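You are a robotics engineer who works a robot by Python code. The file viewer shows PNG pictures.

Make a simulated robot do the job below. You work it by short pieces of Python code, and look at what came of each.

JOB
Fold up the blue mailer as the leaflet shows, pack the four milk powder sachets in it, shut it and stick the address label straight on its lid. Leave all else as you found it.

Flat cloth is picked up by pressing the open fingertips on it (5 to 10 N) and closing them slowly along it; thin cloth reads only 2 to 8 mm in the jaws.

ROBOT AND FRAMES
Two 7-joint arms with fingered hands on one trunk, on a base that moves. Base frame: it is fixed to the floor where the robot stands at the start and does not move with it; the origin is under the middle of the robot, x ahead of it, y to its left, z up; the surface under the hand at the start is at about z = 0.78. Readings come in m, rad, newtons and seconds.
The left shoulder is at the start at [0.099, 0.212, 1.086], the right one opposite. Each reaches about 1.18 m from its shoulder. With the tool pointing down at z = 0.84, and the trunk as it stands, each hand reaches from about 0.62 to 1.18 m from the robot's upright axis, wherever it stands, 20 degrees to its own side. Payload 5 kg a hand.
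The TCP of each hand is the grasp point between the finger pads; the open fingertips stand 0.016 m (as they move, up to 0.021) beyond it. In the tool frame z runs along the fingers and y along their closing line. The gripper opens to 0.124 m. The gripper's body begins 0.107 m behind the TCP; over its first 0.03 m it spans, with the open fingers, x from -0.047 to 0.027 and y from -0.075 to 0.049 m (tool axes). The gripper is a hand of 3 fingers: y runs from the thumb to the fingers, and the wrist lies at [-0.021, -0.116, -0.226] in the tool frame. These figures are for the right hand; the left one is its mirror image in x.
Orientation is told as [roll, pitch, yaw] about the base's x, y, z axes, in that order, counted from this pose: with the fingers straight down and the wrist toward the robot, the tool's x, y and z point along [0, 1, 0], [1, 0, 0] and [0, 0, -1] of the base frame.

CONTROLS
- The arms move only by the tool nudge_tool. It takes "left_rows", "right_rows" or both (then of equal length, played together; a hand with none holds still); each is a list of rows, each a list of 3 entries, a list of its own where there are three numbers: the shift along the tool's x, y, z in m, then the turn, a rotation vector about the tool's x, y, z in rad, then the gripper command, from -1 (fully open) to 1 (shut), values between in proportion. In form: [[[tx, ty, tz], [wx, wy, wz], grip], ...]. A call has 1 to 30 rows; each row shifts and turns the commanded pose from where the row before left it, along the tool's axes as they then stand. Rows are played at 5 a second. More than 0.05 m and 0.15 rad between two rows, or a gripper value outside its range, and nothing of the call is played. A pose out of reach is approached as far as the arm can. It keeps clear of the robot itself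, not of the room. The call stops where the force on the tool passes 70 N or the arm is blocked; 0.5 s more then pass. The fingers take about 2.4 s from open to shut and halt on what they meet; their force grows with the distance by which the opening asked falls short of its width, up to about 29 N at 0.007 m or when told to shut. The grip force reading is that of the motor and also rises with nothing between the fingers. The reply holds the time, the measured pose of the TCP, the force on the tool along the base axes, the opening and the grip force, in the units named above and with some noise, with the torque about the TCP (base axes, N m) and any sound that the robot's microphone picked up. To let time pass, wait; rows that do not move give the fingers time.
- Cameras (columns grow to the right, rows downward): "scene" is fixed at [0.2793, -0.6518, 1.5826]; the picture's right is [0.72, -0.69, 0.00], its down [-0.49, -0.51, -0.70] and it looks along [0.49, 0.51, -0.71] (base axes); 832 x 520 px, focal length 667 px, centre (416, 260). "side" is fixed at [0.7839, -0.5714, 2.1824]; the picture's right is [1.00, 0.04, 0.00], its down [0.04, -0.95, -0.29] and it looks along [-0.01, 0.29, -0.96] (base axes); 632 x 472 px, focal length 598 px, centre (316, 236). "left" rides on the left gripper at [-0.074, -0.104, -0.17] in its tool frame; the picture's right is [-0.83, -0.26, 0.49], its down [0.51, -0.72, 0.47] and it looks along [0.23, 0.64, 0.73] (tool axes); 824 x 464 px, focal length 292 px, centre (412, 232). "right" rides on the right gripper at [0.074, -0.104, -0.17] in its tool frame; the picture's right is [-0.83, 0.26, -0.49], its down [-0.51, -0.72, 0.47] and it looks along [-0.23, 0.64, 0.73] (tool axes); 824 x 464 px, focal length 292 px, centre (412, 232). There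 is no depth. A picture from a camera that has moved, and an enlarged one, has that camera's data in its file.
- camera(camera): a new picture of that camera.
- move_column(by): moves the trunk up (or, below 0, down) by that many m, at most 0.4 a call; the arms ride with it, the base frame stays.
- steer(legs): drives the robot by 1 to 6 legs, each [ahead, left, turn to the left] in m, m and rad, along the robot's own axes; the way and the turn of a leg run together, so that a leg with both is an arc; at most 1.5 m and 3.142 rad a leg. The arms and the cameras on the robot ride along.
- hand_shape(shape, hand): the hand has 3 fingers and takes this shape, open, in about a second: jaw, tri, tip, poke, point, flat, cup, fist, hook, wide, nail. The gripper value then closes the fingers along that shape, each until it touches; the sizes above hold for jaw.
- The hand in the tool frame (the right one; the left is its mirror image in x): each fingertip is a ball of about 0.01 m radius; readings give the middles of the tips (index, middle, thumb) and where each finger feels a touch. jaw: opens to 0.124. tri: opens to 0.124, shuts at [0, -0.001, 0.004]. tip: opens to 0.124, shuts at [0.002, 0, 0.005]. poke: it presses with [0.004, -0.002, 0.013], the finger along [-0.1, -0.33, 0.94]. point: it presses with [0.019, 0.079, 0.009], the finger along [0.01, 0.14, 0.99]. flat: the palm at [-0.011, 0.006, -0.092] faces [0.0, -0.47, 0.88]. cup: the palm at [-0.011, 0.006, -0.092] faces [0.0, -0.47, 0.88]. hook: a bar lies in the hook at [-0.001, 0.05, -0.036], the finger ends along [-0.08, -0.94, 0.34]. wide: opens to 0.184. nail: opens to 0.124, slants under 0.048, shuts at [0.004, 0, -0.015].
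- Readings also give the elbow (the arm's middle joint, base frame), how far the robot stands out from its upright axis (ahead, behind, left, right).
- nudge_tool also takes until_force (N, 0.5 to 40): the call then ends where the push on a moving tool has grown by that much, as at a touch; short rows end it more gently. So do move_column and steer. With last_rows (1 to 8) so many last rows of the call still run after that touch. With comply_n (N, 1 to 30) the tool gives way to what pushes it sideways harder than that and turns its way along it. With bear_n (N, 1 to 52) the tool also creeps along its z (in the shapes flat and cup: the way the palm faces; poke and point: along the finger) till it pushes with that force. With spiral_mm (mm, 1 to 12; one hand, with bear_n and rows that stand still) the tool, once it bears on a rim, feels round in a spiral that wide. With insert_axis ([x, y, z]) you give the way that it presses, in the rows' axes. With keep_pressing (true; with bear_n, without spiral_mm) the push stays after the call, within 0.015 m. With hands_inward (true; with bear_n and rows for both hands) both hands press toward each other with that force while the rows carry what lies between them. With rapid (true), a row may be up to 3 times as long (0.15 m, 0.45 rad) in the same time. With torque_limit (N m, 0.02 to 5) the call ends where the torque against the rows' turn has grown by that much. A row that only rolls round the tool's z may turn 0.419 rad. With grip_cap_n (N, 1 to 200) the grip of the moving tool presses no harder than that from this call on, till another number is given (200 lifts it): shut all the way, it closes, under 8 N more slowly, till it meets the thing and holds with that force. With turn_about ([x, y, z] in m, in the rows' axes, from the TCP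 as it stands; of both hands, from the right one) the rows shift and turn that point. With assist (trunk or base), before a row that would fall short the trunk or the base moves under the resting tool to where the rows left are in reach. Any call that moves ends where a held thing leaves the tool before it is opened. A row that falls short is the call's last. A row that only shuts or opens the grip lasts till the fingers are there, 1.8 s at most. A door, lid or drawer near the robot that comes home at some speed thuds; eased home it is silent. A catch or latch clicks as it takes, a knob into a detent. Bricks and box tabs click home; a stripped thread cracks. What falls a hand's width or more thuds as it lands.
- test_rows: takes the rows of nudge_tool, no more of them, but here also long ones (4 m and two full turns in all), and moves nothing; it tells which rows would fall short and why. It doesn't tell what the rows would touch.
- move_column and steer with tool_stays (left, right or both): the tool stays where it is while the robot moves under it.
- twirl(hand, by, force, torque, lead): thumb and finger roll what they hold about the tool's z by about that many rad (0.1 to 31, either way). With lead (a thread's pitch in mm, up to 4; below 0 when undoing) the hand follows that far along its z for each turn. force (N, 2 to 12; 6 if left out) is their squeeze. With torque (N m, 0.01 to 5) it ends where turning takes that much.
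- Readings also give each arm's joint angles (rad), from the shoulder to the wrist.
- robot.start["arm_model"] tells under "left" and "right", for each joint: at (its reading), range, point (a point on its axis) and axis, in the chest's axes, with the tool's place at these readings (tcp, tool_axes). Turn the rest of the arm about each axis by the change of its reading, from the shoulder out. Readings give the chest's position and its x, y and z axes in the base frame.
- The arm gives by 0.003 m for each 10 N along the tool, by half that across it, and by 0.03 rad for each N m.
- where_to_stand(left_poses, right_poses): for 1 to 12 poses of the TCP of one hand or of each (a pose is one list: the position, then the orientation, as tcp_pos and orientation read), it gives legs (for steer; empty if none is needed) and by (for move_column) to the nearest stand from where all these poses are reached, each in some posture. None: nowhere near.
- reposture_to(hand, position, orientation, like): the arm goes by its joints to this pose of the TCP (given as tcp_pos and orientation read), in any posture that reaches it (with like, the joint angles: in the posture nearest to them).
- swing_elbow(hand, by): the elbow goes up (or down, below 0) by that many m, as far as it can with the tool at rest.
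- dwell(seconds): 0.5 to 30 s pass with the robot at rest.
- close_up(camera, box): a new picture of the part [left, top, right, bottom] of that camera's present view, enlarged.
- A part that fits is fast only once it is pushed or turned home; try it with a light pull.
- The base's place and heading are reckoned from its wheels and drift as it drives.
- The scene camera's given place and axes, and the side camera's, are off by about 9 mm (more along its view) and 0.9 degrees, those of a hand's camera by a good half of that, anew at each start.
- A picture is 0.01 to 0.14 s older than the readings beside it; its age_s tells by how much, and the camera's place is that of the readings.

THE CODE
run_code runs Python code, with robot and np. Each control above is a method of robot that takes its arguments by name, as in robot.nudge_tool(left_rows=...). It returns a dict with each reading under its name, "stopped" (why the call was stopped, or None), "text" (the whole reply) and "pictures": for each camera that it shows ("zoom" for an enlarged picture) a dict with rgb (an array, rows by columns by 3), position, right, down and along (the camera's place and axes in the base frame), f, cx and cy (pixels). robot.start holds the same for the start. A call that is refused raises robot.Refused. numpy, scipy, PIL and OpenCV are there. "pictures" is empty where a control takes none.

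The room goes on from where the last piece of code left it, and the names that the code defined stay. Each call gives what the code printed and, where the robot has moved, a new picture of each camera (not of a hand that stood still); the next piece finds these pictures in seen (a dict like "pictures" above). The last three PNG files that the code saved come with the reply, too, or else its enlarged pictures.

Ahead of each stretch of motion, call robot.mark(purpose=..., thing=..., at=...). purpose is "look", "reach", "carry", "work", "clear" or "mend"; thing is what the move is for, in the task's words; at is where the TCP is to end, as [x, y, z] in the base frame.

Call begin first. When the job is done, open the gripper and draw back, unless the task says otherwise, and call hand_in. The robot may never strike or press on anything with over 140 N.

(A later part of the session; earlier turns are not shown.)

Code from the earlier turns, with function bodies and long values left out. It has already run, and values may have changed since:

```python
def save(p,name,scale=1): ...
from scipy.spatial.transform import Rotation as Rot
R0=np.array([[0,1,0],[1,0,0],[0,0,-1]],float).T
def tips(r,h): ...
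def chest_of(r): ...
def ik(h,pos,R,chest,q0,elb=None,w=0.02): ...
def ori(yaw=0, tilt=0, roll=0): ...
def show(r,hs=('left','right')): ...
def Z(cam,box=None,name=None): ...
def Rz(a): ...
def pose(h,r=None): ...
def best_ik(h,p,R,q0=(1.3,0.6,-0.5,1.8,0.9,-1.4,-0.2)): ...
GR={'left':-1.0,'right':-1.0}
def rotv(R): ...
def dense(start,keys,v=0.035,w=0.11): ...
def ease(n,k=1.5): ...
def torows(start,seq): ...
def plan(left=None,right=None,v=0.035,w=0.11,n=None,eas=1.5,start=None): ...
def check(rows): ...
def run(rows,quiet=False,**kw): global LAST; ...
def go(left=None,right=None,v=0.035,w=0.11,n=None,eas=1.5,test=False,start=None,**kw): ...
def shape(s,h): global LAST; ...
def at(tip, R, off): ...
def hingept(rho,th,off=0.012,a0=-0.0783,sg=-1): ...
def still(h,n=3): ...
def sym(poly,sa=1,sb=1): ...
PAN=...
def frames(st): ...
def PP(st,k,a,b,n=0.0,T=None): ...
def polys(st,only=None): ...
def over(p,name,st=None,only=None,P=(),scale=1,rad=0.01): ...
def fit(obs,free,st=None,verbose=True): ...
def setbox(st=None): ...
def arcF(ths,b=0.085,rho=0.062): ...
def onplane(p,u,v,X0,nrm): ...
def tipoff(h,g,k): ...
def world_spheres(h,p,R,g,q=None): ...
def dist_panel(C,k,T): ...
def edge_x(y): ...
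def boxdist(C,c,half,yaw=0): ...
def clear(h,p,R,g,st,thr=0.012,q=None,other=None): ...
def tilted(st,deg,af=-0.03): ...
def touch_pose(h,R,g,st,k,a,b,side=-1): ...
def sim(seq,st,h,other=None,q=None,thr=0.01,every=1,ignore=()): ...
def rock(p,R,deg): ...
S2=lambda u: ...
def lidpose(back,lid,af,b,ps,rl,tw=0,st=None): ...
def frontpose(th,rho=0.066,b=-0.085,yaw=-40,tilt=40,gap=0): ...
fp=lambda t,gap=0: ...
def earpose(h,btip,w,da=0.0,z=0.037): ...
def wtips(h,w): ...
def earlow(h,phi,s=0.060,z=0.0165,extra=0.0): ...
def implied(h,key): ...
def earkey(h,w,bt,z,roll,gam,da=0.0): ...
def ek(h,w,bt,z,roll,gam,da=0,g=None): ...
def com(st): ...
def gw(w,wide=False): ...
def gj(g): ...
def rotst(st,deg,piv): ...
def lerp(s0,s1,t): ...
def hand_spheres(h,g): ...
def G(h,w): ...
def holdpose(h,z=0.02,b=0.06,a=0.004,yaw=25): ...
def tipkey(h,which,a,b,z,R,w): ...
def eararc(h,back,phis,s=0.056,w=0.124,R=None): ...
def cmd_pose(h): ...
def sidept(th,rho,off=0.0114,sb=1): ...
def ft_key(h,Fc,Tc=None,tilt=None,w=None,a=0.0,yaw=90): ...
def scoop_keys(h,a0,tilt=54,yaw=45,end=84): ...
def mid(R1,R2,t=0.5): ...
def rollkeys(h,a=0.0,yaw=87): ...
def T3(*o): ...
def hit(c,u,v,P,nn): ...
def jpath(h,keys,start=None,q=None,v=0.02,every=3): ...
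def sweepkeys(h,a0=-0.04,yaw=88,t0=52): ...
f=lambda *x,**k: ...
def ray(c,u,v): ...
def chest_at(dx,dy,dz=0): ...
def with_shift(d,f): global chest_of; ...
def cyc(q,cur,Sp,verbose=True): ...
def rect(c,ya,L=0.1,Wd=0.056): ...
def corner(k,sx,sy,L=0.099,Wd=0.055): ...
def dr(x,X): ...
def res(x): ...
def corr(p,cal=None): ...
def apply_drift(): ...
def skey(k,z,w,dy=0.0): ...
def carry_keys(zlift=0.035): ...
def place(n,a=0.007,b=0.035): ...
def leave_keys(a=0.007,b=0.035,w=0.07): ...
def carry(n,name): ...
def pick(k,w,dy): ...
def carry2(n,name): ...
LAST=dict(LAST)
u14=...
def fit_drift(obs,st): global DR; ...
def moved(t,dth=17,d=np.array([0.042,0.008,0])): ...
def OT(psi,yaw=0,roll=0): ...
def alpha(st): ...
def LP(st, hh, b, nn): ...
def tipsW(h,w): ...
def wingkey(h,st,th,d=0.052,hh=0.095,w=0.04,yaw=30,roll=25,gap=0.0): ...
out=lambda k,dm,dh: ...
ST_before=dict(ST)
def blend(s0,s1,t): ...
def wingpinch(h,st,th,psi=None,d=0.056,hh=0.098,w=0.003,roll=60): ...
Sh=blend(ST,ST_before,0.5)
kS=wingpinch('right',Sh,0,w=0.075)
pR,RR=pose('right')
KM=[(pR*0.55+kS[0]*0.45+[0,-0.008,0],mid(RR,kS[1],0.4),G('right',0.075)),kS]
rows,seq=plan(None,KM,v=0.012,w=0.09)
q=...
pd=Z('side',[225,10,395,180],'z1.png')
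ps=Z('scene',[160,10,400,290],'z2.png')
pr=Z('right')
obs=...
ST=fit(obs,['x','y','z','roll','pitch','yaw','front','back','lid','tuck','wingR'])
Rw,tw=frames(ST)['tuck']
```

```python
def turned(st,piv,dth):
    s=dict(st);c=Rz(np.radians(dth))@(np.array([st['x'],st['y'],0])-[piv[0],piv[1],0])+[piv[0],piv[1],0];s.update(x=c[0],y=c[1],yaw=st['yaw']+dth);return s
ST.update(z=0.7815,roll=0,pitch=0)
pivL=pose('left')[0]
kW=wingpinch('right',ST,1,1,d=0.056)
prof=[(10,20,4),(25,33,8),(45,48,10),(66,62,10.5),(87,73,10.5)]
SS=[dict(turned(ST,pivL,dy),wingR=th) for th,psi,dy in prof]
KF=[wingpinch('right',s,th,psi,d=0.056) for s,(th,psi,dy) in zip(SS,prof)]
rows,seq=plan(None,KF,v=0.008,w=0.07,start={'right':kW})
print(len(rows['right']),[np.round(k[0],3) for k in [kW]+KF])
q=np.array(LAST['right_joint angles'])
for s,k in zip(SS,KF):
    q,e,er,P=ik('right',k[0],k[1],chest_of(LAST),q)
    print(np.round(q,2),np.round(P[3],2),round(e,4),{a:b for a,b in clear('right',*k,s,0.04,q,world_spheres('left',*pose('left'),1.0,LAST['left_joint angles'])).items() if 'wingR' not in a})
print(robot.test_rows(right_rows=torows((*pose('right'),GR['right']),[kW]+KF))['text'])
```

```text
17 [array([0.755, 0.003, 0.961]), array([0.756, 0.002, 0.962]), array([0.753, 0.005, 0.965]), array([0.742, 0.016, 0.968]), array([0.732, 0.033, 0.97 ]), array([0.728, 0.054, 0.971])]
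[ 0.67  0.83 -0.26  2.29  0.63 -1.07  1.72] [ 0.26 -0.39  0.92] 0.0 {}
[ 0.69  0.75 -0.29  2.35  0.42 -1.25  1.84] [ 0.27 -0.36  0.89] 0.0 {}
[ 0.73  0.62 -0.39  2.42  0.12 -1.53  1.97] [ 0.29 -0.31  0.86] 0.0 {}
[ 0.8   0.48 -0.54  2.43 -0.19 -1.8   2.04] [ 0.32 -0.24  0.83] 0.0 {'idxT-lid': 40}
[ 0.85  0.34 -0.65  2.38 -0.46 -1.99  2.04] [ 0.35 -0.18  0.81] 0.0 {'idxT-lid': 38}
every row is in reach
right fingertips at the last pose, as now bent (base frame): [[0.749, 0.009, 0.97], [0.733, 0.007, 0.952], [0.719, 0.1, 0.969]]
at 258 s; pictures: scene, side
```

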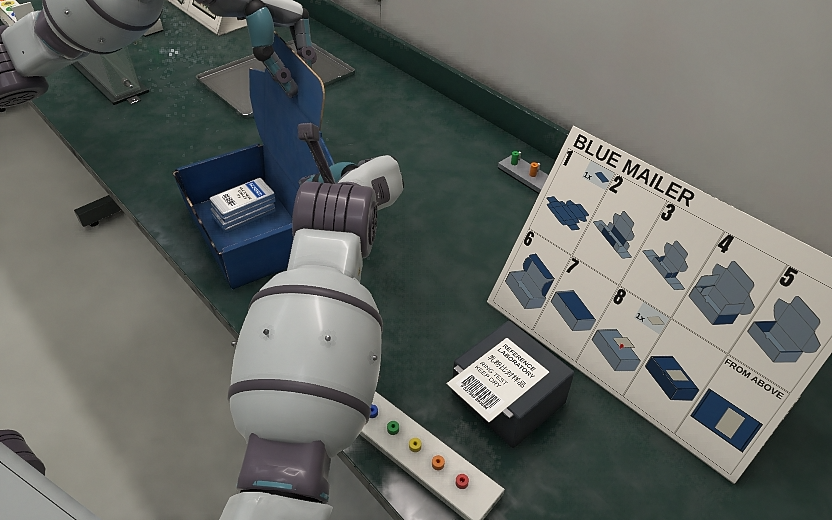

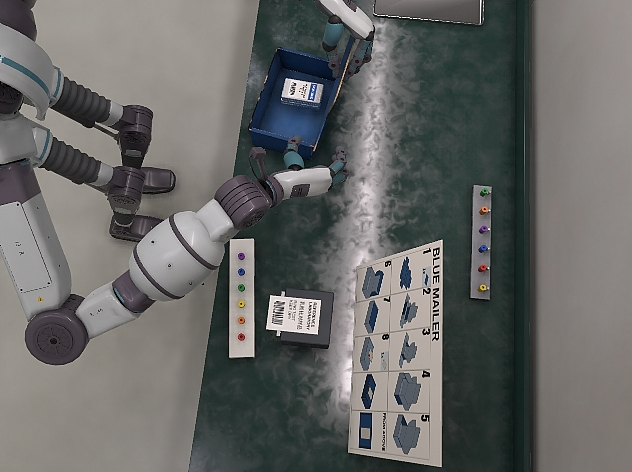

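```python
kW=wingpinch('right',ST,1,1,d=0.056,roll=70)
prof=[(10,20,4),(25,33,8),(45,48,10),(66,61,10.5),(86,71,10.5)]
SS=[dict(turned(ST,pivL,dy),wingR=th) for th,psi,dy in prof]
KF=[wingpinch('right',s,th,psi,d=0.056,roll=70) for s,(th,psi,dy) in zip(SS,prof)]
robot.mark(purpose='reach',thing="right wing of the mailer's lid",at=list(map(float,kW[0])))
r=go(None,[(kW[0],kW[1],G('right',0.015))],n=4,eas=1,quiet=True)
r=run({'right':[[[0,0,0],[0,0,0],1.0]]},grip_cap_n=16)
ok=all(t is not None for t in LAST['right_touch']) or LAST['right_touch'][2] is not None
if ok:
    robot.mark(purpose='work',thing="right wing of the mailer's lid (fold it)",at=list(map(float,KF[-1][0])))
    r=go(None,KF[:3],v=0.008,w=0.075);print(LAST['left_ft_force'],LAST['left_wrist_torque'],LAST['right_wrist_torque'])
s=SS[2]
pd=Z('side',[225,10,395,180]);over(pd,'z1.png',s,P=list(tips(LAST,'right')))
pl=Z('left');over(pl,'z2.png',s,scale=1.4,P=list(tips(LAST,'right')))
pr=Z('right');over(pr,'z3.png',s,scale=1.4,P=list(tips(LAST,'right')))
```

```text
t 260.6 stopped None
right [0.755, 0.0017, 0.9571] ori [ 69.5   9.9 -14. ] F [0.4, -0.4, 0.5] w 0.0 gf 16.0 q [0.614, 0.935, -0.269, 2.142, 1.075, -0.641, 1.395] elb [0.2366, -0.4179, 0.9497]
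left_mean force [-0.51, 0.42, 0.18]
left_touch [[-0.0098, -0.0019, 0.0039], [0.0135, 0.0012, 0.003], [-0.0038, -0.004, 0.0043]]
right_mean force [0.4, -0.6, 0.01]
right_touch [[0.0076, 0.0009, 0.0059], [-0.0162, 0.0009, 0.0056], [-0.0002, -0.0025, 0.003]]
["right joints allow a turn about the tool's z of: [2.094, -0.349]"]
t 263.3 stopped None
right [0.7408, 0.0125, 0.9676] ori [ 62.5   7.2 -51.5] F [-3.0, -7.7, -5.4] w 0.0 gf 15.6 q [0.567, 0.518, -0.276, 2.431, 0.012, -1.321, 1.951] elb [0.2306, -0.2684, 0.8147]
left_touch [[-0.0103, -0.0009, 0.0037], [0.0141, 0.0007, 0.0041], [-0.0031, -0.0044, 0.0043]]
right_touch [[0.0078, 0.0001, 0.0036], [-0.0178, 0.0025, 0.0046], [-0.0016, -0.0013, 0.0057]]
["right joints allow a turn about the tool's z of: [0.873, -5.934]"]
[5.0, 7.8, 5.0] [-0.07, -0.05, -0.05] [-0.03, -0.03, 0.01]
at 263 s; pictures: scene, right, side, z1.png, z2.png, z3.png
```

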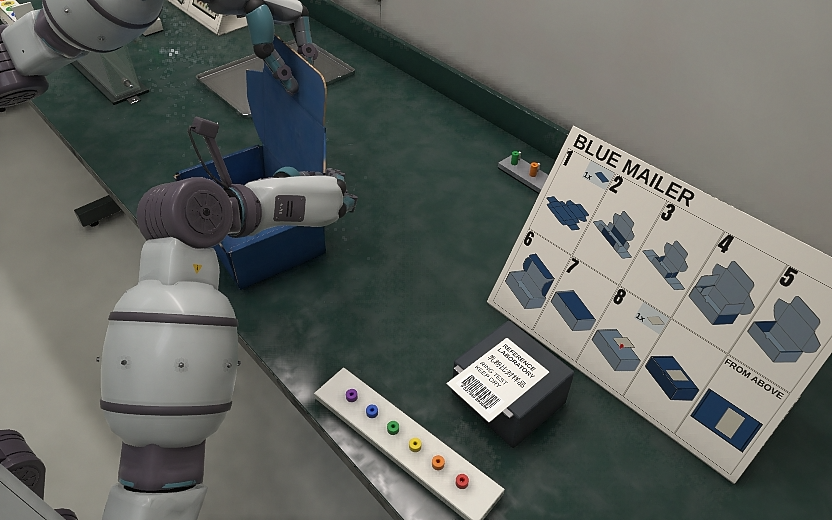

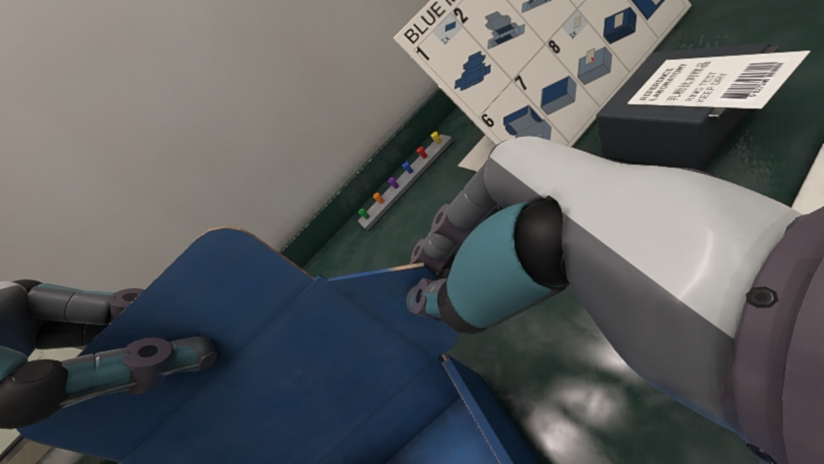

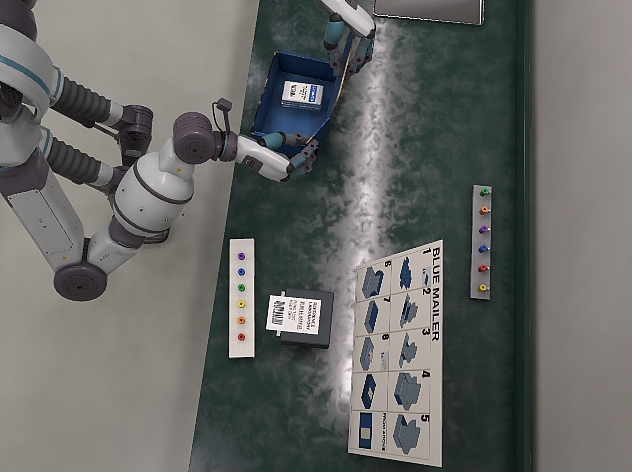

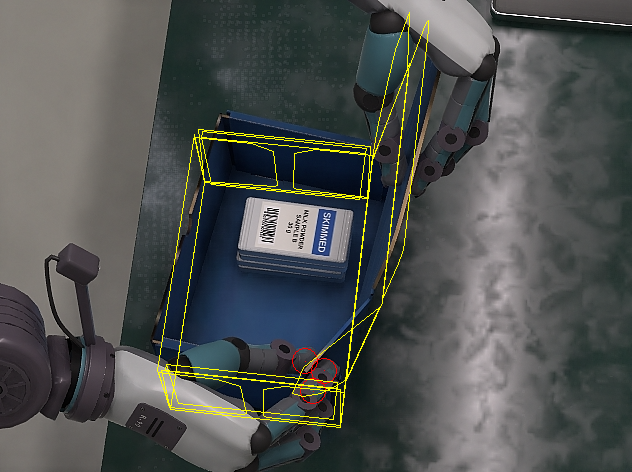

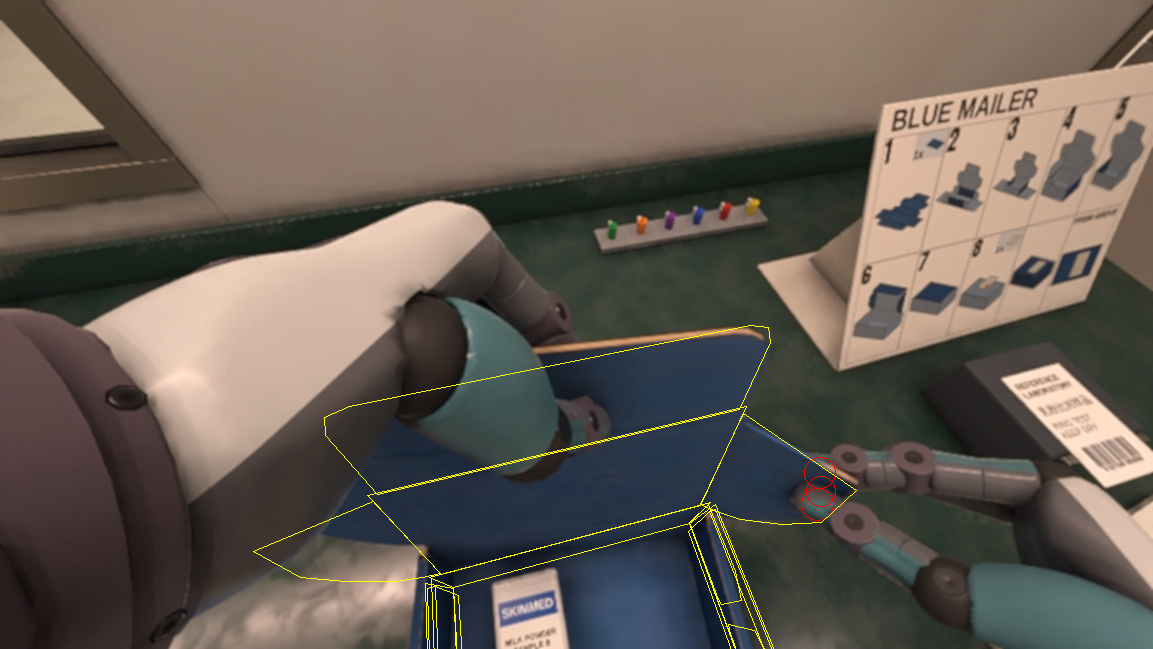

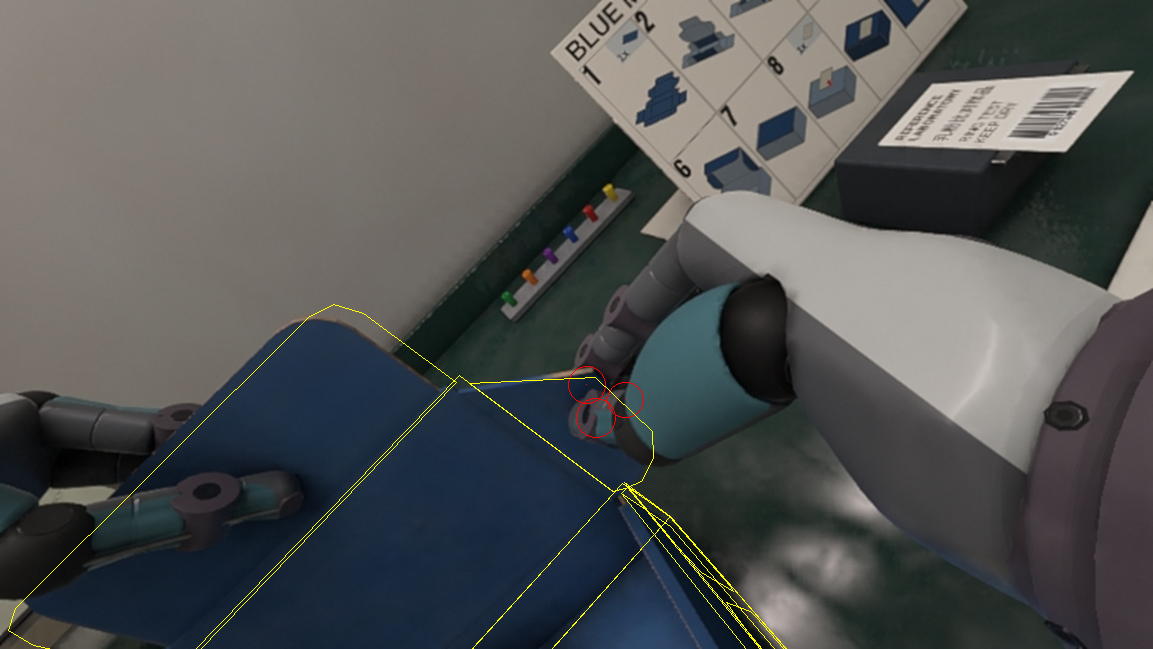

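```python
pd=Z('side',[225,10,395,180],'z1.png');ps=Z('scene',[160,10,400,290],'z2.png');save(pl,'z3.png',1.4)
```

```text
at 263 s; pictures: z1.png, z2.png, z3.png
```

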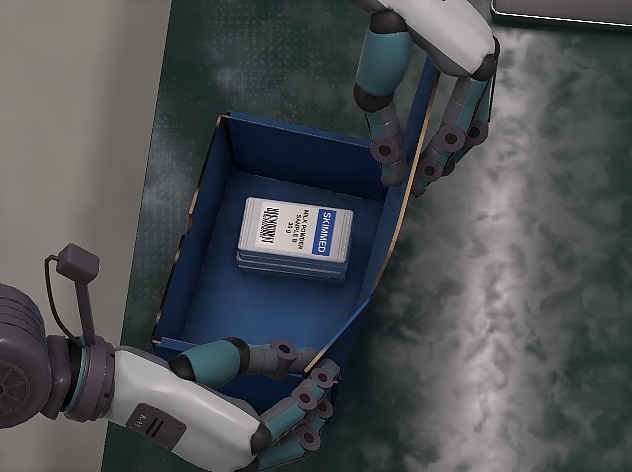

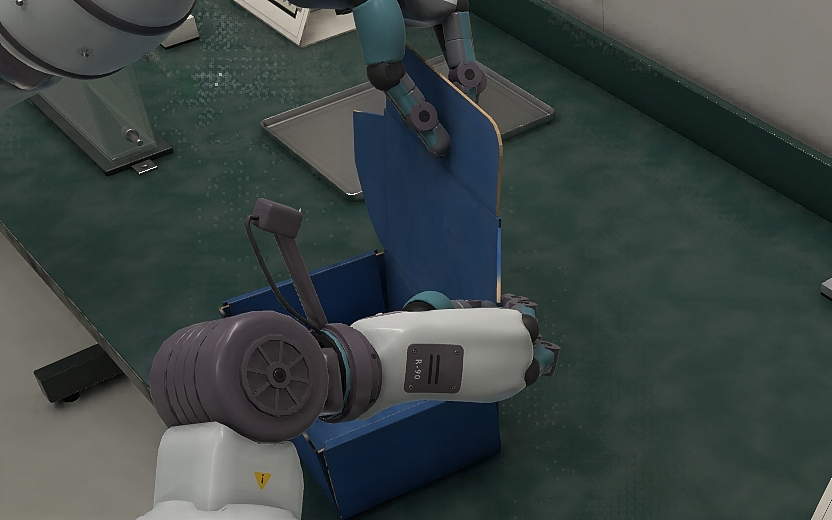

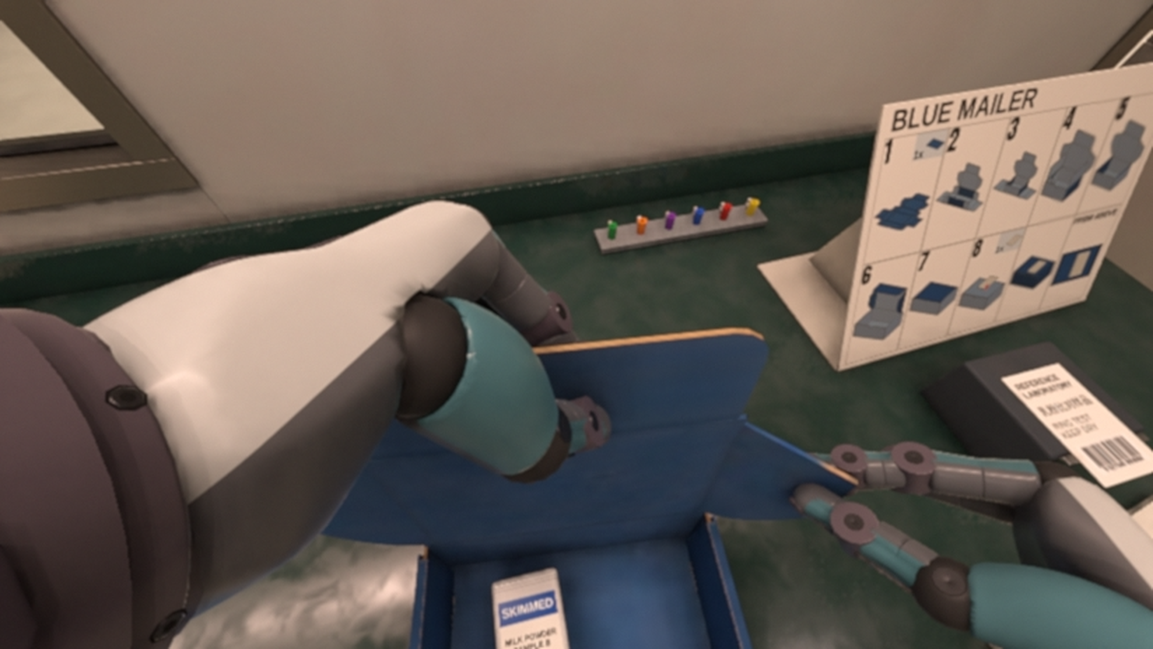

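```python
ST.update(yaw=-10,wingR=28)
obs=[(pd,222,114,'front',(-0.158,0.118,0)),(pd,152,341,'front',(-0.158,-0.118,0)),(pd,306,371,'wingR',(0.2756,-0.1815,0)),(pd,372,293,'lid',(0.306,-0.107,0)),(ps,220,306,'front',(-0.158,0.118,0)),(ps,319,451,'front',(-0.158,-0.118,0)),(ps,342,518,'base',(-0.0795,-0.1195,-0.001)),(ps,501,452,'base',(0.0795,-0.1195,-0.001)),
(ps,354,111,'wingL',(0.2756,0.1815,0)),(ps,383,252,'back',(0.159,0.118,0)),(ps,498,218,'lid',(0.306,-0.107,0)),(pl,858*u14,483*u14,'wingR',(0.2756,-0.1815,0)),(pl,744*u14,415*u14,'lid',(0.306,-0.107,0)),(pl,420*u14,545*u14,'back',(0.159,0.118,0)),(pl,713*u14,514*u14,'back',(0.159,-0.118,0)),(pl,760*u14,333*u14,'tuck',(0.378,-0.1,0))]
ST=fit(obs,['x','y','z','roll','pitch','yaw','back','lid','tuck','wingR']);setbox()
Rw,tw=frames(ST)['wingR'];print(np.round([(Rw.T@(t-tw)) for t in tips(LAST,'right')],4))
Rt,tt=frames(ST)['tuck'];print(np.round([(Rt.T@(t-tt)) for t in tips(LAST,'left')],4))
ax=Rw[:,0];H=PP(ST,'wingR',0.25,-0.109)
for h,sg in(('right',-1),('left',1)):
    F=sg*np.array(LAST[h+'_ft_force']);Tq=sg*np.array(LAST[h+'_wrist_torque']);print(h,'moment about crease',round(float((np.cross(pose(h)[0]-H,F)+Tq)@ax),3))
over(pl,'z1.png',ST,scale=1.4,P=list(tips(LAST,'right')))
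```

```text
{'x': 0.6998, 'y': 0.182, 'z': 0.7837, 'roll': -1.2, 'pitch': 0.2, 'yaw': -10.1, 'back': 87.3, 'lid': -6.8, 'tuck': -2.9, 'wingR': 27.1}
res mm [0.2 1.3 0.4 1.5 1.1 1.1 2.1 3.2 1.4 1.3 2.7 1.4 2.4 4.3 3.5 3.1]
[[ 0.2613 -0.165  -0.0075]
 [ 0.2381 -0.1743 -0.0088]
 [ 0.2533 -0.1659  0.01  ]]
[[ 0.3374 -0.0214 -0.0062]
 [ 0.3271 -0.0012 -0.008 ]
 [ 0.3338 -0.0156  0.0109]]
right moment about crease -0.203
left moment about crease -0.308
at 263 s; pictures: z1.png
```

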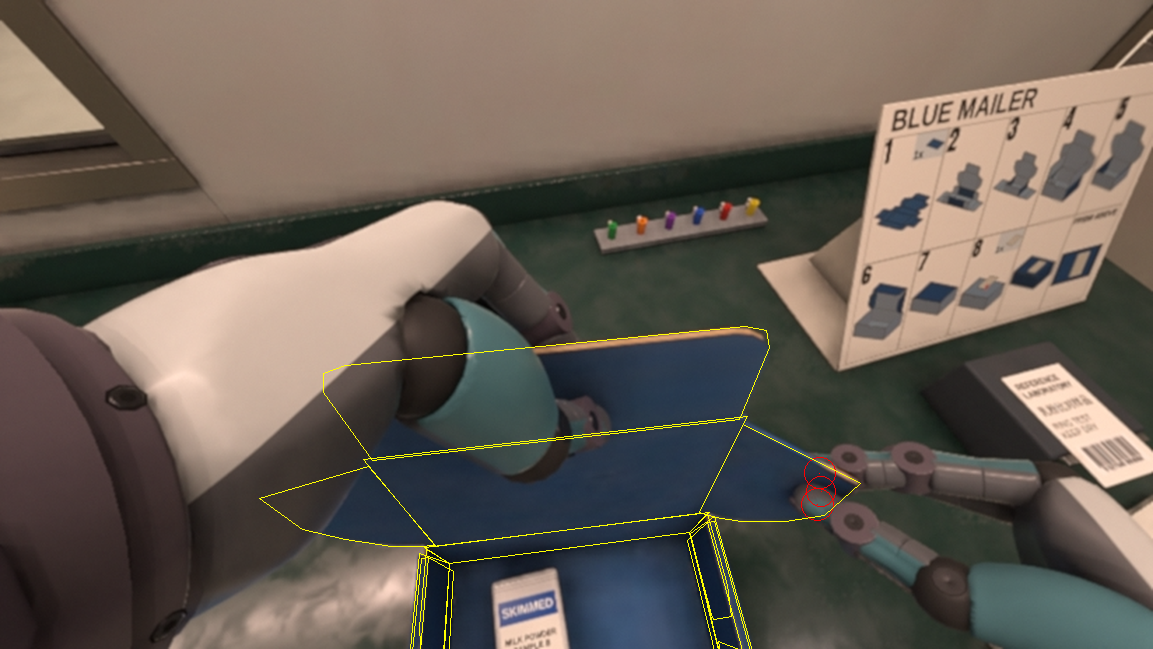

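```python
KF2=[KF[3],wingpinch('right',dict(SS[4],wingR=89),89,72,d=0.056,roll=70)]
r=go(None,KF2,v=0.007,w=0.06,start={'right':KF[2]});print(LAST['left_ft_force'],LAST['left_wrist_torque'],LAST['right_wrist_torque'])
pd=Z('side',[225,10,395,180],'z1.png');ps=Z('scene',[160,10,400,290],'z2.png');pl=Z('left');save(pl,'z3.png',1.4)
```

```text
t 265.7 stopped None
right [0.7271, 0.0532, 0.9727] ori [ 60.4   3.6 -75. ] F [-2.6, -4.5, -3.5] w 0.0 gf 15.7 q [0.661, 0.237, -0.553, 2.398, -0.634, -1.712, 2.028] elb [0.2719, -0.1333, 0.7749]
left_touch [[-0.0088, -0.0021, 0.0038], [0.0132, -0.0009, 0.0034], [-0.0031, -0.0041, 0.004]]
right_touch [[0.0091, 0.0021, 0.0071], [-0.0149, -0.0008, 0.0056], [0.0, -0.0043, 0.0016]]
["right joints allow a turn about the tool's z of: [1.047, -3.491]"]
[2.5, 3.6, 1.4] [-0.12, 0.01, -0.02] [-0.01, 0.02, -0.13]
at 266 s; pictures: scene, right, side, z1.png, z2.png, z3.png
```

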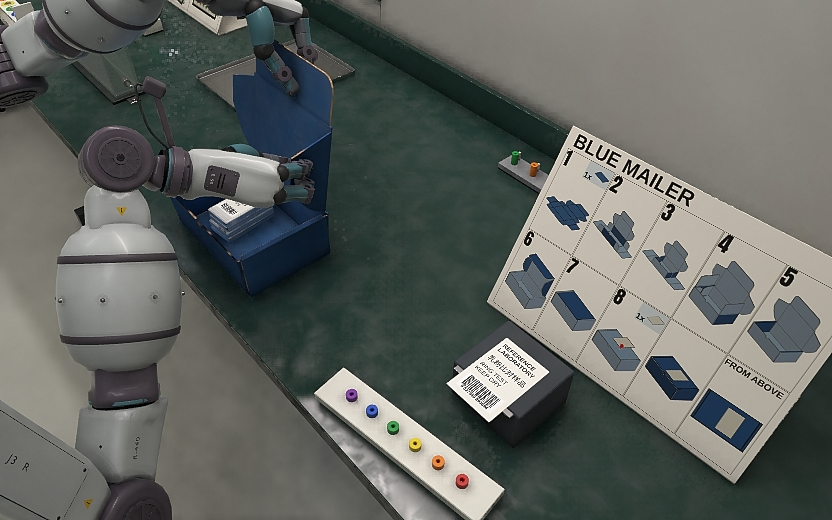

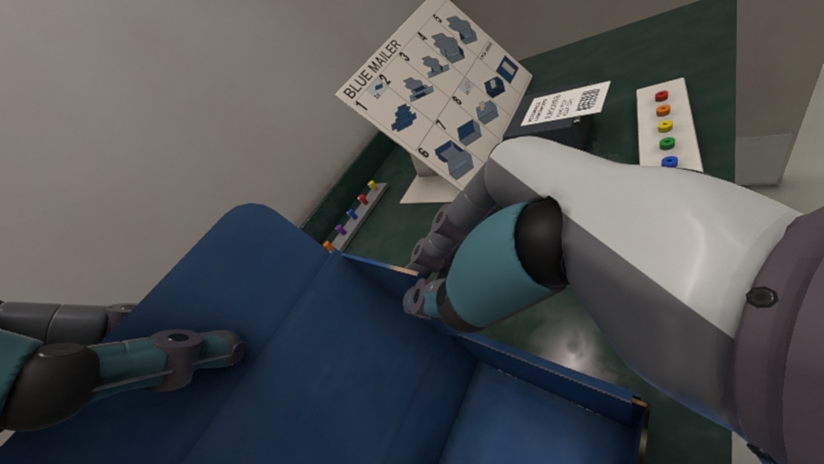

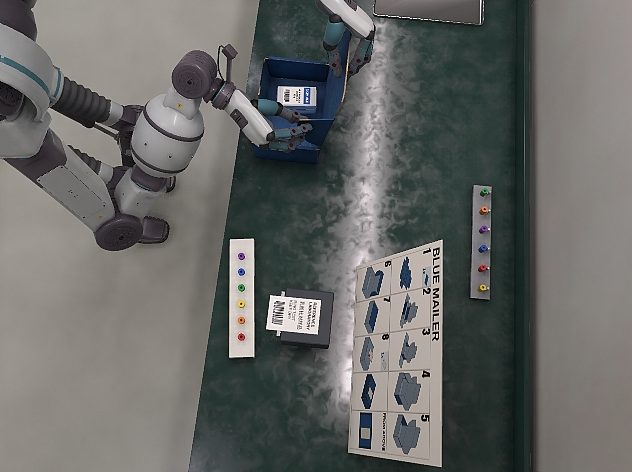

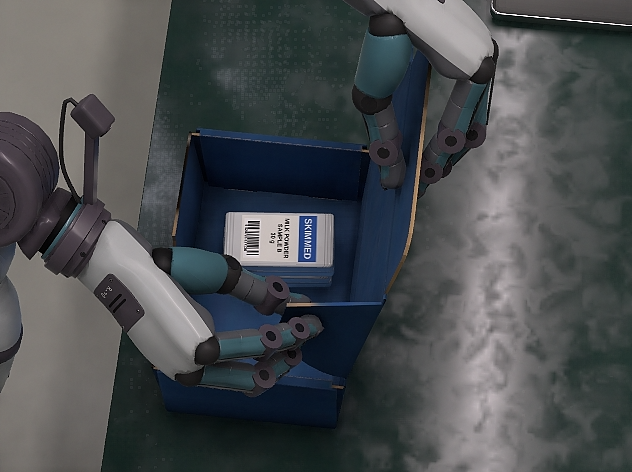

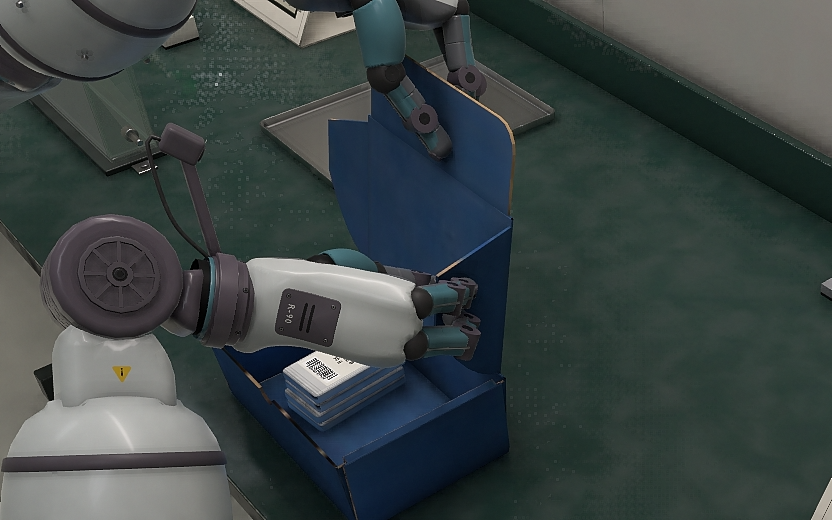

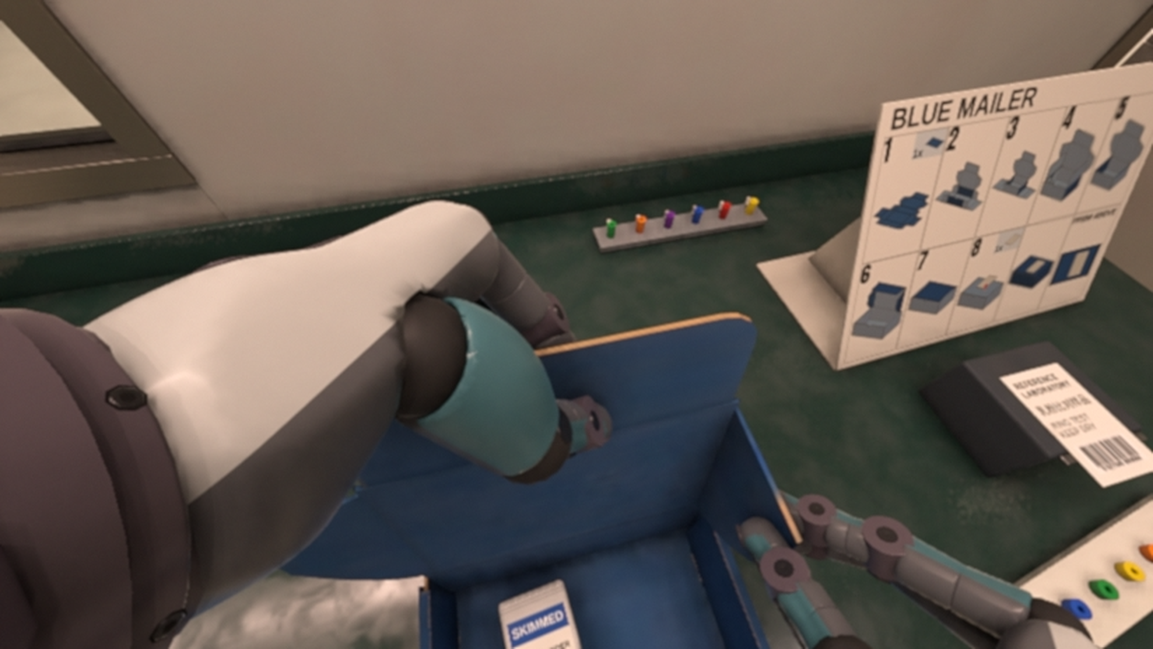

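```python
import inspect
print(ST); print(SS[4]); print(PAN)
print(GR)
show(LAST)
```

```text
{'x': np.float64(0.6997693250867998), 'y': np.float64(0.18199555684331864), 'z': np.float64(0.783730701134008), 'roll': np.float64(-1.190041693269889), 'pitch': np.float64(0.19588088679656815), 'yaw': np.float64(-10.100886226791692), 'front': np.float64(87.21685817912547), 'back': np.float64(87.26913247875505), 'lid': np.float64(-6.829390406666801), 'tuck': np.float64(-2.8521987934979918), 'earFL': 90.0, 'earBL': 90.0, 'sideL': 89.0, 'rollL': 90.0, 'innerL': 91.0, 'wingL': 0.0, 'earFR': 90.0, 'earBR': 90.0, 'sideR': 89.0, 'rollR': 90.0, 'innerR': 91.0, 'wingR': np.float64(27.14764524122218)}
{'x': np.float64(0.6923213355467642), 'y': np.float64(0.16817816694487092), 'z': 0.7815, 'roll': 0, 'pitch': 0, 'yaw': np.float64(-2.4006336728194118), 'front': np.float64(87.21685817912547), 'back': np.float64(87.90003167155729), 'lid': np.float64(-8.138680159849349), 'tuck': np.float64(-0.01978871523053656), 'earFL': 90.0, 'earBL': 90.0, 'sideL': 89.0, 'rollL': 90.0, 'innerL': 91.0, 'wingL': 0.0, 'earFR': 90.0, 'earBR': 90.0, 'sideR': 89.0, 'rollR': 90.0, 'innerR': 91.0, 'wingR': 86}
{'base': (None, None, None, [(-0.0783, -0.1185), (0.0783, -0.1185), (0.0783, 0.1185), (-0.0783, 0.1185)]), 'front': ('base', (-0.0783, 0), (0, 1, 0), [(-0.0783, -0.118), (-0.158, -0.118), (-0.158, 0.118), (-0.0783, 0.118)]), 'back': ('base', (0.0783, 0), (0, -1, 0), [(0.0783, -0.118), (0.159, -0.118), (0.159, 0.118), (0.0783, 0.118)]), 'lid': ('back', (0.159, 0), (0, -1, 0), [(0.159, -0.109), (0.308, -0.109), (0.308, 0.109), (0.159, 0.109)]), 'tuck': ('lid', (0.306, 0), (0, -1, 0), [(0.306, -0.105), (0.366, -0.105), (0.378, -0.1), (0.382, -0.089), (0.382, 0.089), (0.378, 0.1), (0.366, 0.105), (0.306, 0.105)]),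 'earFL': ('front', (0, 0.118), (1, 0, 0), [(-0.1535, 0.118), (-0.1506, 0.17), (-0.14, 0.189), (-0.083, 0.189), (-0.0805, 0.185), (-0.0805, 0.118)]), 'earBL': ('back', (0, 0.118), (1, 0, 0), [(0.1535, 0.118), (0.1506, 0.17), (0.14, 0.189), (0.083, 0.189), (0.0805, 0.185), (0.0805, 0.118)]), 'sideL': ('base', (0, 0.1185), (1, 0, 0), [(-0.078, 0.1185), (0.078, 0.1185), (0.078, 0.203), (-0.078, 0.203)]), 'rollL': ('sideL', (0, 0.202), (1, 0, 0), [(-0.0745, 0.203), (0.0745, 0.203), (0.0745, 0.2085), (-0.0745, 0.2085)]), 'innerL': ('rollL', (0, 0.2085), (1, 0, 0), [(-0.0745, 0.2085), (0.0745, 0.2085), (0.071, 0.2875), (-0.071, 0.2875)]), 'wingL': ('lid', (0, 0.109), (1, 0, 0), [(0.161, 0.109), (0.163, 0.122), (0.171, 0.14), (0.196, 0.165), (0.224, 0.1815), (0.2756, 0.1815), (0.3, 0.109)]), 'earFR': ('front', (0, -0.118), (-1, 0, 0), [(-0.1535, -0.118), (-0.1506, -0.17), (-0.14, -0.189), (-0.083, -0.189), (-0.0805, -0.185), (-0.0805, -0.118)]), 'earBR': ('back', (0, -0.118), (-1, 0, 0), [(0.1535, -0.118), (0.1506, -0.17), (0.14, -0.189), (0.083, -0.189), (0.0805, -0.185), (0.0805, -0.118)]), 'sideR': ('base', (0, -0.1185), (-1, 0, 0), [(-0.078, -0.1185), (0.078, -0.1185), (0.078, -0.203), (-0.078, -0.203)]), 'rollR': ('sideR', (0, -0.202), (-1, 0, 0), [(-0.0745, -0.203), (0.0745, -0.203), (0.0745, -0.2085), (-0.0745, -0.2085)]), 'innerR': ('rollR', (0, -0.2085), (-1, 0, 0), [(-0.0745, -0.2085), (0.0745, -0.2085), (0.071, -0.2875), (-0.071, -0.2875)]), 'wingR': ('lid', (0, -0.109), (-1, 0, 0), [(0.161, -0.109), (0.163, -0.122), (0.171, -0.14), (0.196, -0.165), (0.224, -0.1815), (0.2756, -0.1815), (0.3, -0.109)])}
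{'left': 1.0, 'right': 1.0}
t 265.7 stopped None
left [0.8094, 0.154, 1.0373] ori [-30.4   6.1  -1.4] F [2.5, 3.6, 1.4] w 0.0001 gf 28.8 q [1.412, 0.518, -0.744, 1.972, 0.901, -1.485, 1.192] elb [0.5116, 0.6046, 0.9999]
right [0.7271, 0.0532, 0.9727] ori [ 60.4   3.6 -75. ] F [-2.6, -4.5, -3.5] w 0.0 gf 15.7 q [0.661, 0.237, -0.553, 2.398, -0.634, -1.712, 2.028] elb [0.2719, -0.1333, 0.7749]
left_mean force [-0.51, 0.42, 0.18]
right_mean force [0.4, -0.6, 0.01]
right_touch [[0.0091, 0.0021, 0.0071], [-0.0149, -0.0008, 0.0056], [0.0, -0.0043, 0.0016]]
left_touch [[-0.0088, -0.0021, 0.0038], [0.0132, -0.0009, 0.0034], [-0.0031, -0.0041, 0.004]]
at 266 s; pictures: none, as the robot has not moved
```

```python
obs=[(pd,191,133,'front',(-0.158,0.118,0)),(pd,287,305,'wingR',(0.2756,-0.1815,0)),(pd,385,299,'lid',(0.306,-0.107,0)),(pd,336,428,'base',(0.0795,-0.1195,-0.001)),
(ps,329,121,'wingL',(0.2756,0.1815,0)),(ps,338,466,'front',(-0.158,-0.118,0)),(ps,509,451,'base',(0.0795,-0.1195,-0.001)),(ps,511,217,'lid',(0.306,-0.107,0)),(ps,437,277,'wingR',(0.2756,-0.1815,0)),
(pl,800*u14,541*u14,'wingR',(0.2756,-0.1815,0)),(pl,737*u14,403*u14,'lid',(0.306,-0.107,0)),(pl,420*u14,577*u14,'back',(0.159,0.118,0))]
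st0=dict(SS[4])
r=fit(obs,['x','y','z','yaw','roll','pitch','back','lid','wingR'],st=st0)
print(r)
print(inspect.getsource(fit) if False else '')
over(pd,'a.png',st=r); over(ps,'b.png',st=r); over(pl,'c.png',st=r,scale=1.4)
```

```text
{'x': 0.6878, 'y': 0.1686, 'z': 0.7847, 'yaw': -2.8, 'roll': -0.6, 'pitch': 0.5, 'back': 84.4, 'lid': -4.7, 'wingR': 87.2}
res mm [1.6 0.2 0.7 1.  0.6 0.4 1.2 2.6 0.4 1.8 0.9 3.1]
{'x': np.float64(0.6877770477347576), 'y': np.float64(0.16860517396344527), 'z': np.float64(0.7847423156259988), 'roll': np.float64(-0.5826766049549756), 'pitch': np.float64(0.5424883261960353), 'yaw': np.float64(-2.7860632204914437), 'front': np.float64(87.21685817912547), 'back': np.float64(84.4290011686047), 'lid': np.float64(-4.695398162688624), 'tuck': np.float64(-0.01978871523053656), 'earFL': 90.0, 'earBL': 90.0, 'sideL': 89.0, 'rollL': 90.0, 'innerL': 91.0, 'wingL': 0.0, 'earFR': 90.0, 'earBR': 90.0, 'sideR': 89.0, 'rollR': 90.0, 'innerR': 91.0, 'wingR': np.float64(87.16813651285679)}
at 266 s; pictures: a.png, b.png, c.png
```

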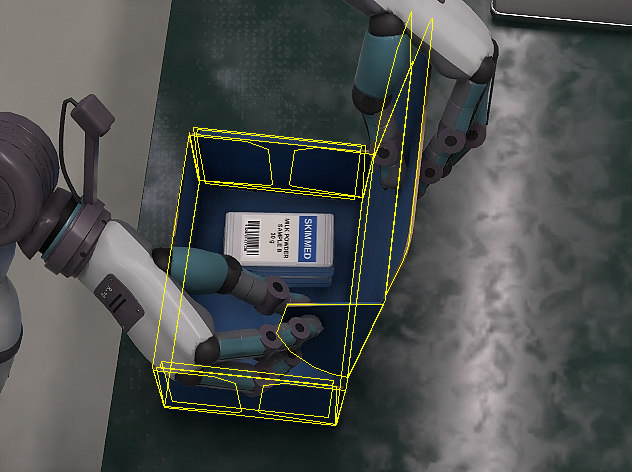

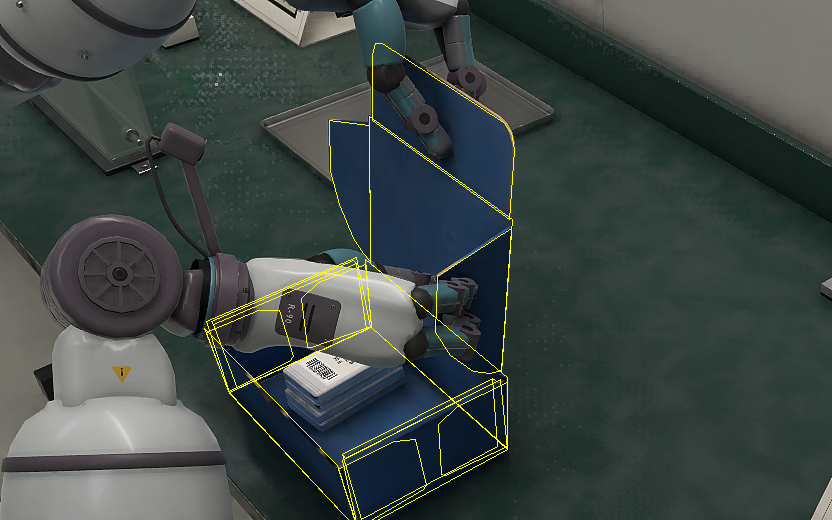

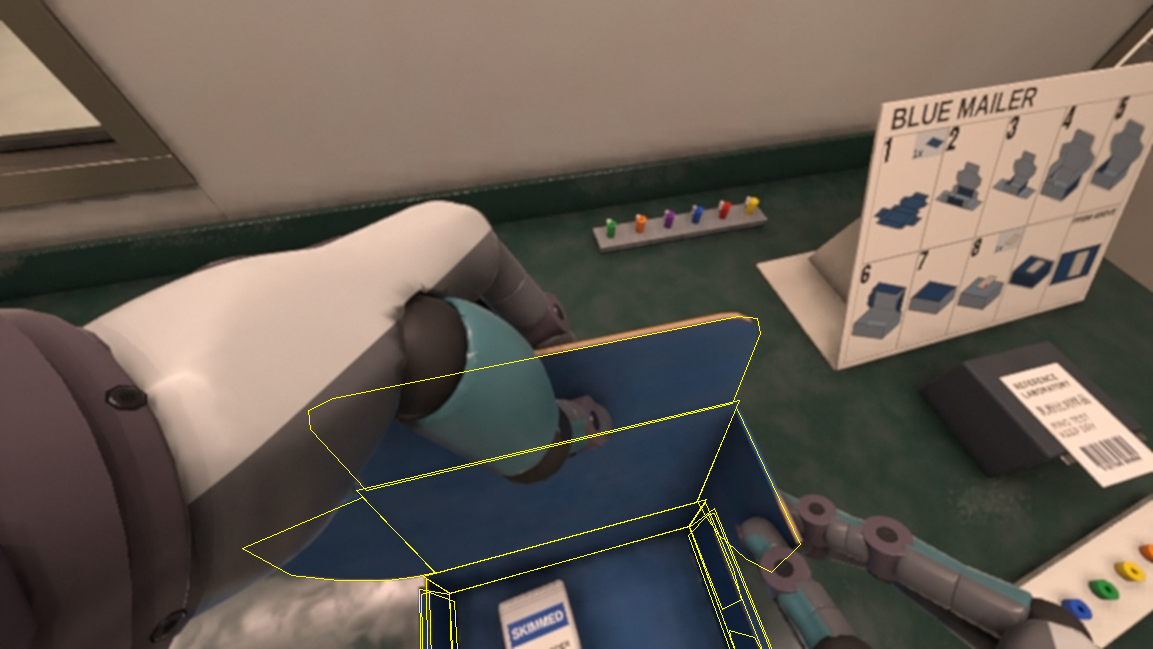

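```python
ST.update(r); setbox(ST)
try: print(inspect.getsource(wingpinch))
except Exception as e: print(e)
T=frames(ST)
print(type(T['wingR']), T['wingR'])
p,R=pose('right')[:2]
pc=cmd_pose('right'); print(pose('right')); print(pc)
for th,psi in [(87,63),(70,58),(56,54)]:
    k=wingpinch('right',ST,th,psi,d=0.056,hh=0.098,roll=70); print(th,k[0].round(4),ori(k[1]),k[2])
print(alpha(ST))
print(PP(ST,'tuck',0.335,-0.013), pose('left')[0], cmd_pose('left')[0])
```

```text
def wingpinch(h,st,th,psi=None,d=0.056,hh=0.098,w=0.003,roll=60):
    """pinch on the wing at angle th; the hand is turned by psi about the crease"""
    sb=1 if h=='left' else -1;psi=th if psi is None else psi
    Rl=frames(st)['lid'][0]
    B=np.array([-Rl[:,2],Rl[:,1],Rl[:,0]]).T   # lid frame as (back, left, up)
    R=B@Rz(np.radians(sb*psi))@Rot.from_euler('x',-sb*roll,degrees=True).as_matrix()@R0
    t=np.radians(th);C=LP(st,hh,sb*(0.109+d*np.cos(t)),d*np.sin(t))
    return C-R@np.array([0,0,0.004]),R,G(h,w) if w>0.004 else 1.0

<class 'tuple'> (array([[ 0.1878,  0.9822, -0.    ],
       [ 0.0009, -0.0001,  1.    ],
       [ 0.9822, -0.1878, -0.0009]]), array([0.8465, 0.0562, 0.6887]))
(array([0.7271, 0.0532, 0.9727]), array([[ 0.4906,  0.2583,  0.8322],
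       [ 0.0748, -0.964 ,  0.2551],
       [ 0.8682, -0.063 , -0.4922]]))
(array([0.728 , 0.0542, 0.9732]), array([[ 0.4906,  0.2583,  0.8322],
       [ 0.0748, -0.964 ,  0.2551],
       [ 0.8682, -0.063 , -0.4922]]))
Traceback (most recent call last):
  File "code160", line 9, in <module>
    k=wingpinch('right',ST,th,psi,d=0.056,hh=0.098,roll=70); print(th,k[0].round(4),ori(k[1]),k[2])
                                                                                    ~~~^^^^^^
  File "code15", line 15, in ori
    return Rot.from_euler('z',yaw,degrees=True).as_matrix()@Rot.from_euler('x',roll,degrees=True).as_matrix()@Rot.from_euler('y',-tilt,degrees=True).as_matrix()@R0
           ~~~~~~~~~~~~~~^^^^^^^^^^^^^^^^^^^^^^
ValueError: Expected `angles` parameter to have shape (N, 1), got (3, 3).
at 266 s; pictures: none, as the robot has not moved
```

```python
def R2o(R): return np.round(Rot.from_matrix(R@R0.T).as_euler('xyz',degrees=True),1)
def lidc(X,st=None):
    R,t=frames(st or ST)['lid'];v=R.T@(np.array(X)-t);return np.round([v[0]-0.159,v[1],v[2]],4)
for h in('left','right'):
    print(h,[lidc(t) for t in tips(LAST,h)], R2o(pose(h)[1]))
for th,psi in [(87,63),(70,58),(56,54)]:
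    k=wingpinch('right',ST,th,psi,d=0.056,hh=0.098,roll=70); print(th,k[0].round(4),R2o(k[1]),k[2])
print(alpha(ST))
print(PP(ST,'tuck',0.335,-0.013), pose('left')[0], cmd_pose('left')[0])
```

```text
left [array([ 0.176 , -0.0201, -0.008 ]), array([ 0.1668, -0.0018, -0.0089]), array([ 0.1745, -0.0158,  0.0083])] [-30.4   6.1  -1.4]
right [array([ 0.1036, -0.1207,  0.051 ]), array([ 0.0808, -0.1224,  0.0602]), array([ 0.096 , -0.103 ,  0.0616])] [ 60.4   3.6 -75. ]
87 [0.7296 0.0547 0.9741] [ 60.1   4.4 -66.2] 1.0
70 [0.7322 0.0381 0.9736] [ 60.5   5.2 -61.3] 1.0
56 [0.7378 0.0254 0.9726] [ 60.9   5.9 -57.3] 1.0
-10.26639699408392
[0.807  0.1524 1.0372] [0.8094 0.154  1.0373] [0.8088 0.1528 1.0362]
at 266 s; pictures: none, as the robot has not moved
```

```python
p0,Rr=cmd_pose('right');k0=wingpinch('right',ST,87,63,d=0.057,hh=0.094,roll=70)
def rel(th,psi):
    k=wingpinch('right',ST,th,psi,d=0.057,hh=0.094,roll=70);return (p0+k[0]-k0[0],k[1]@k0[1].T@Rr,1.0)
keys=[rel(72,60),rel(57,56)]
robot.mark(purpose='work',thing='right wing of the lid',at=[float(x) for x in keys[-1][0]])
rows,seq=plan(right=keys,v=0.01,start={'right':(p0,Rr,1.0)})
rows['right']+=still('right',2)
r=run(rows)
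print(LAST['left_ft_force'])
pd=Z('side',[225,10,395,180],'a.png')
```

```text
t 267.2 stopped None
right [0.734, 0.0257, 0.9703] ori [ 60.8   4.6 -67.8] F [-0.2, -0.1, -1.8] w 0.0 gf 15.9 q [0.623, 0.337, -0.436, 2.431, -0.412, -1.587, 2.005] elb [0.2556, -0.1812, 0.7831]
left_mean force [0.71, 0.15, 1.01]
left_touch [[-0.0084, -0.0011, 0.0037], [0.0126, -0.0011, 0.0033], [-0.0026, -0.0039, 0.0031]]
right_mean force [-0.39, 0.58, -1.89]
right_touch [[0.0079, -0.0004, 0.0052], [-0.0154, 0.001, 0.0041], [0.0002, -0.0026, 0.0033]]
["right joints allow a turn about the tool's z of: [0.873, -6.109]"]
[0.3, -1.1, 0.9]
at 267 s; pictures: scene, right, side, a.png
```

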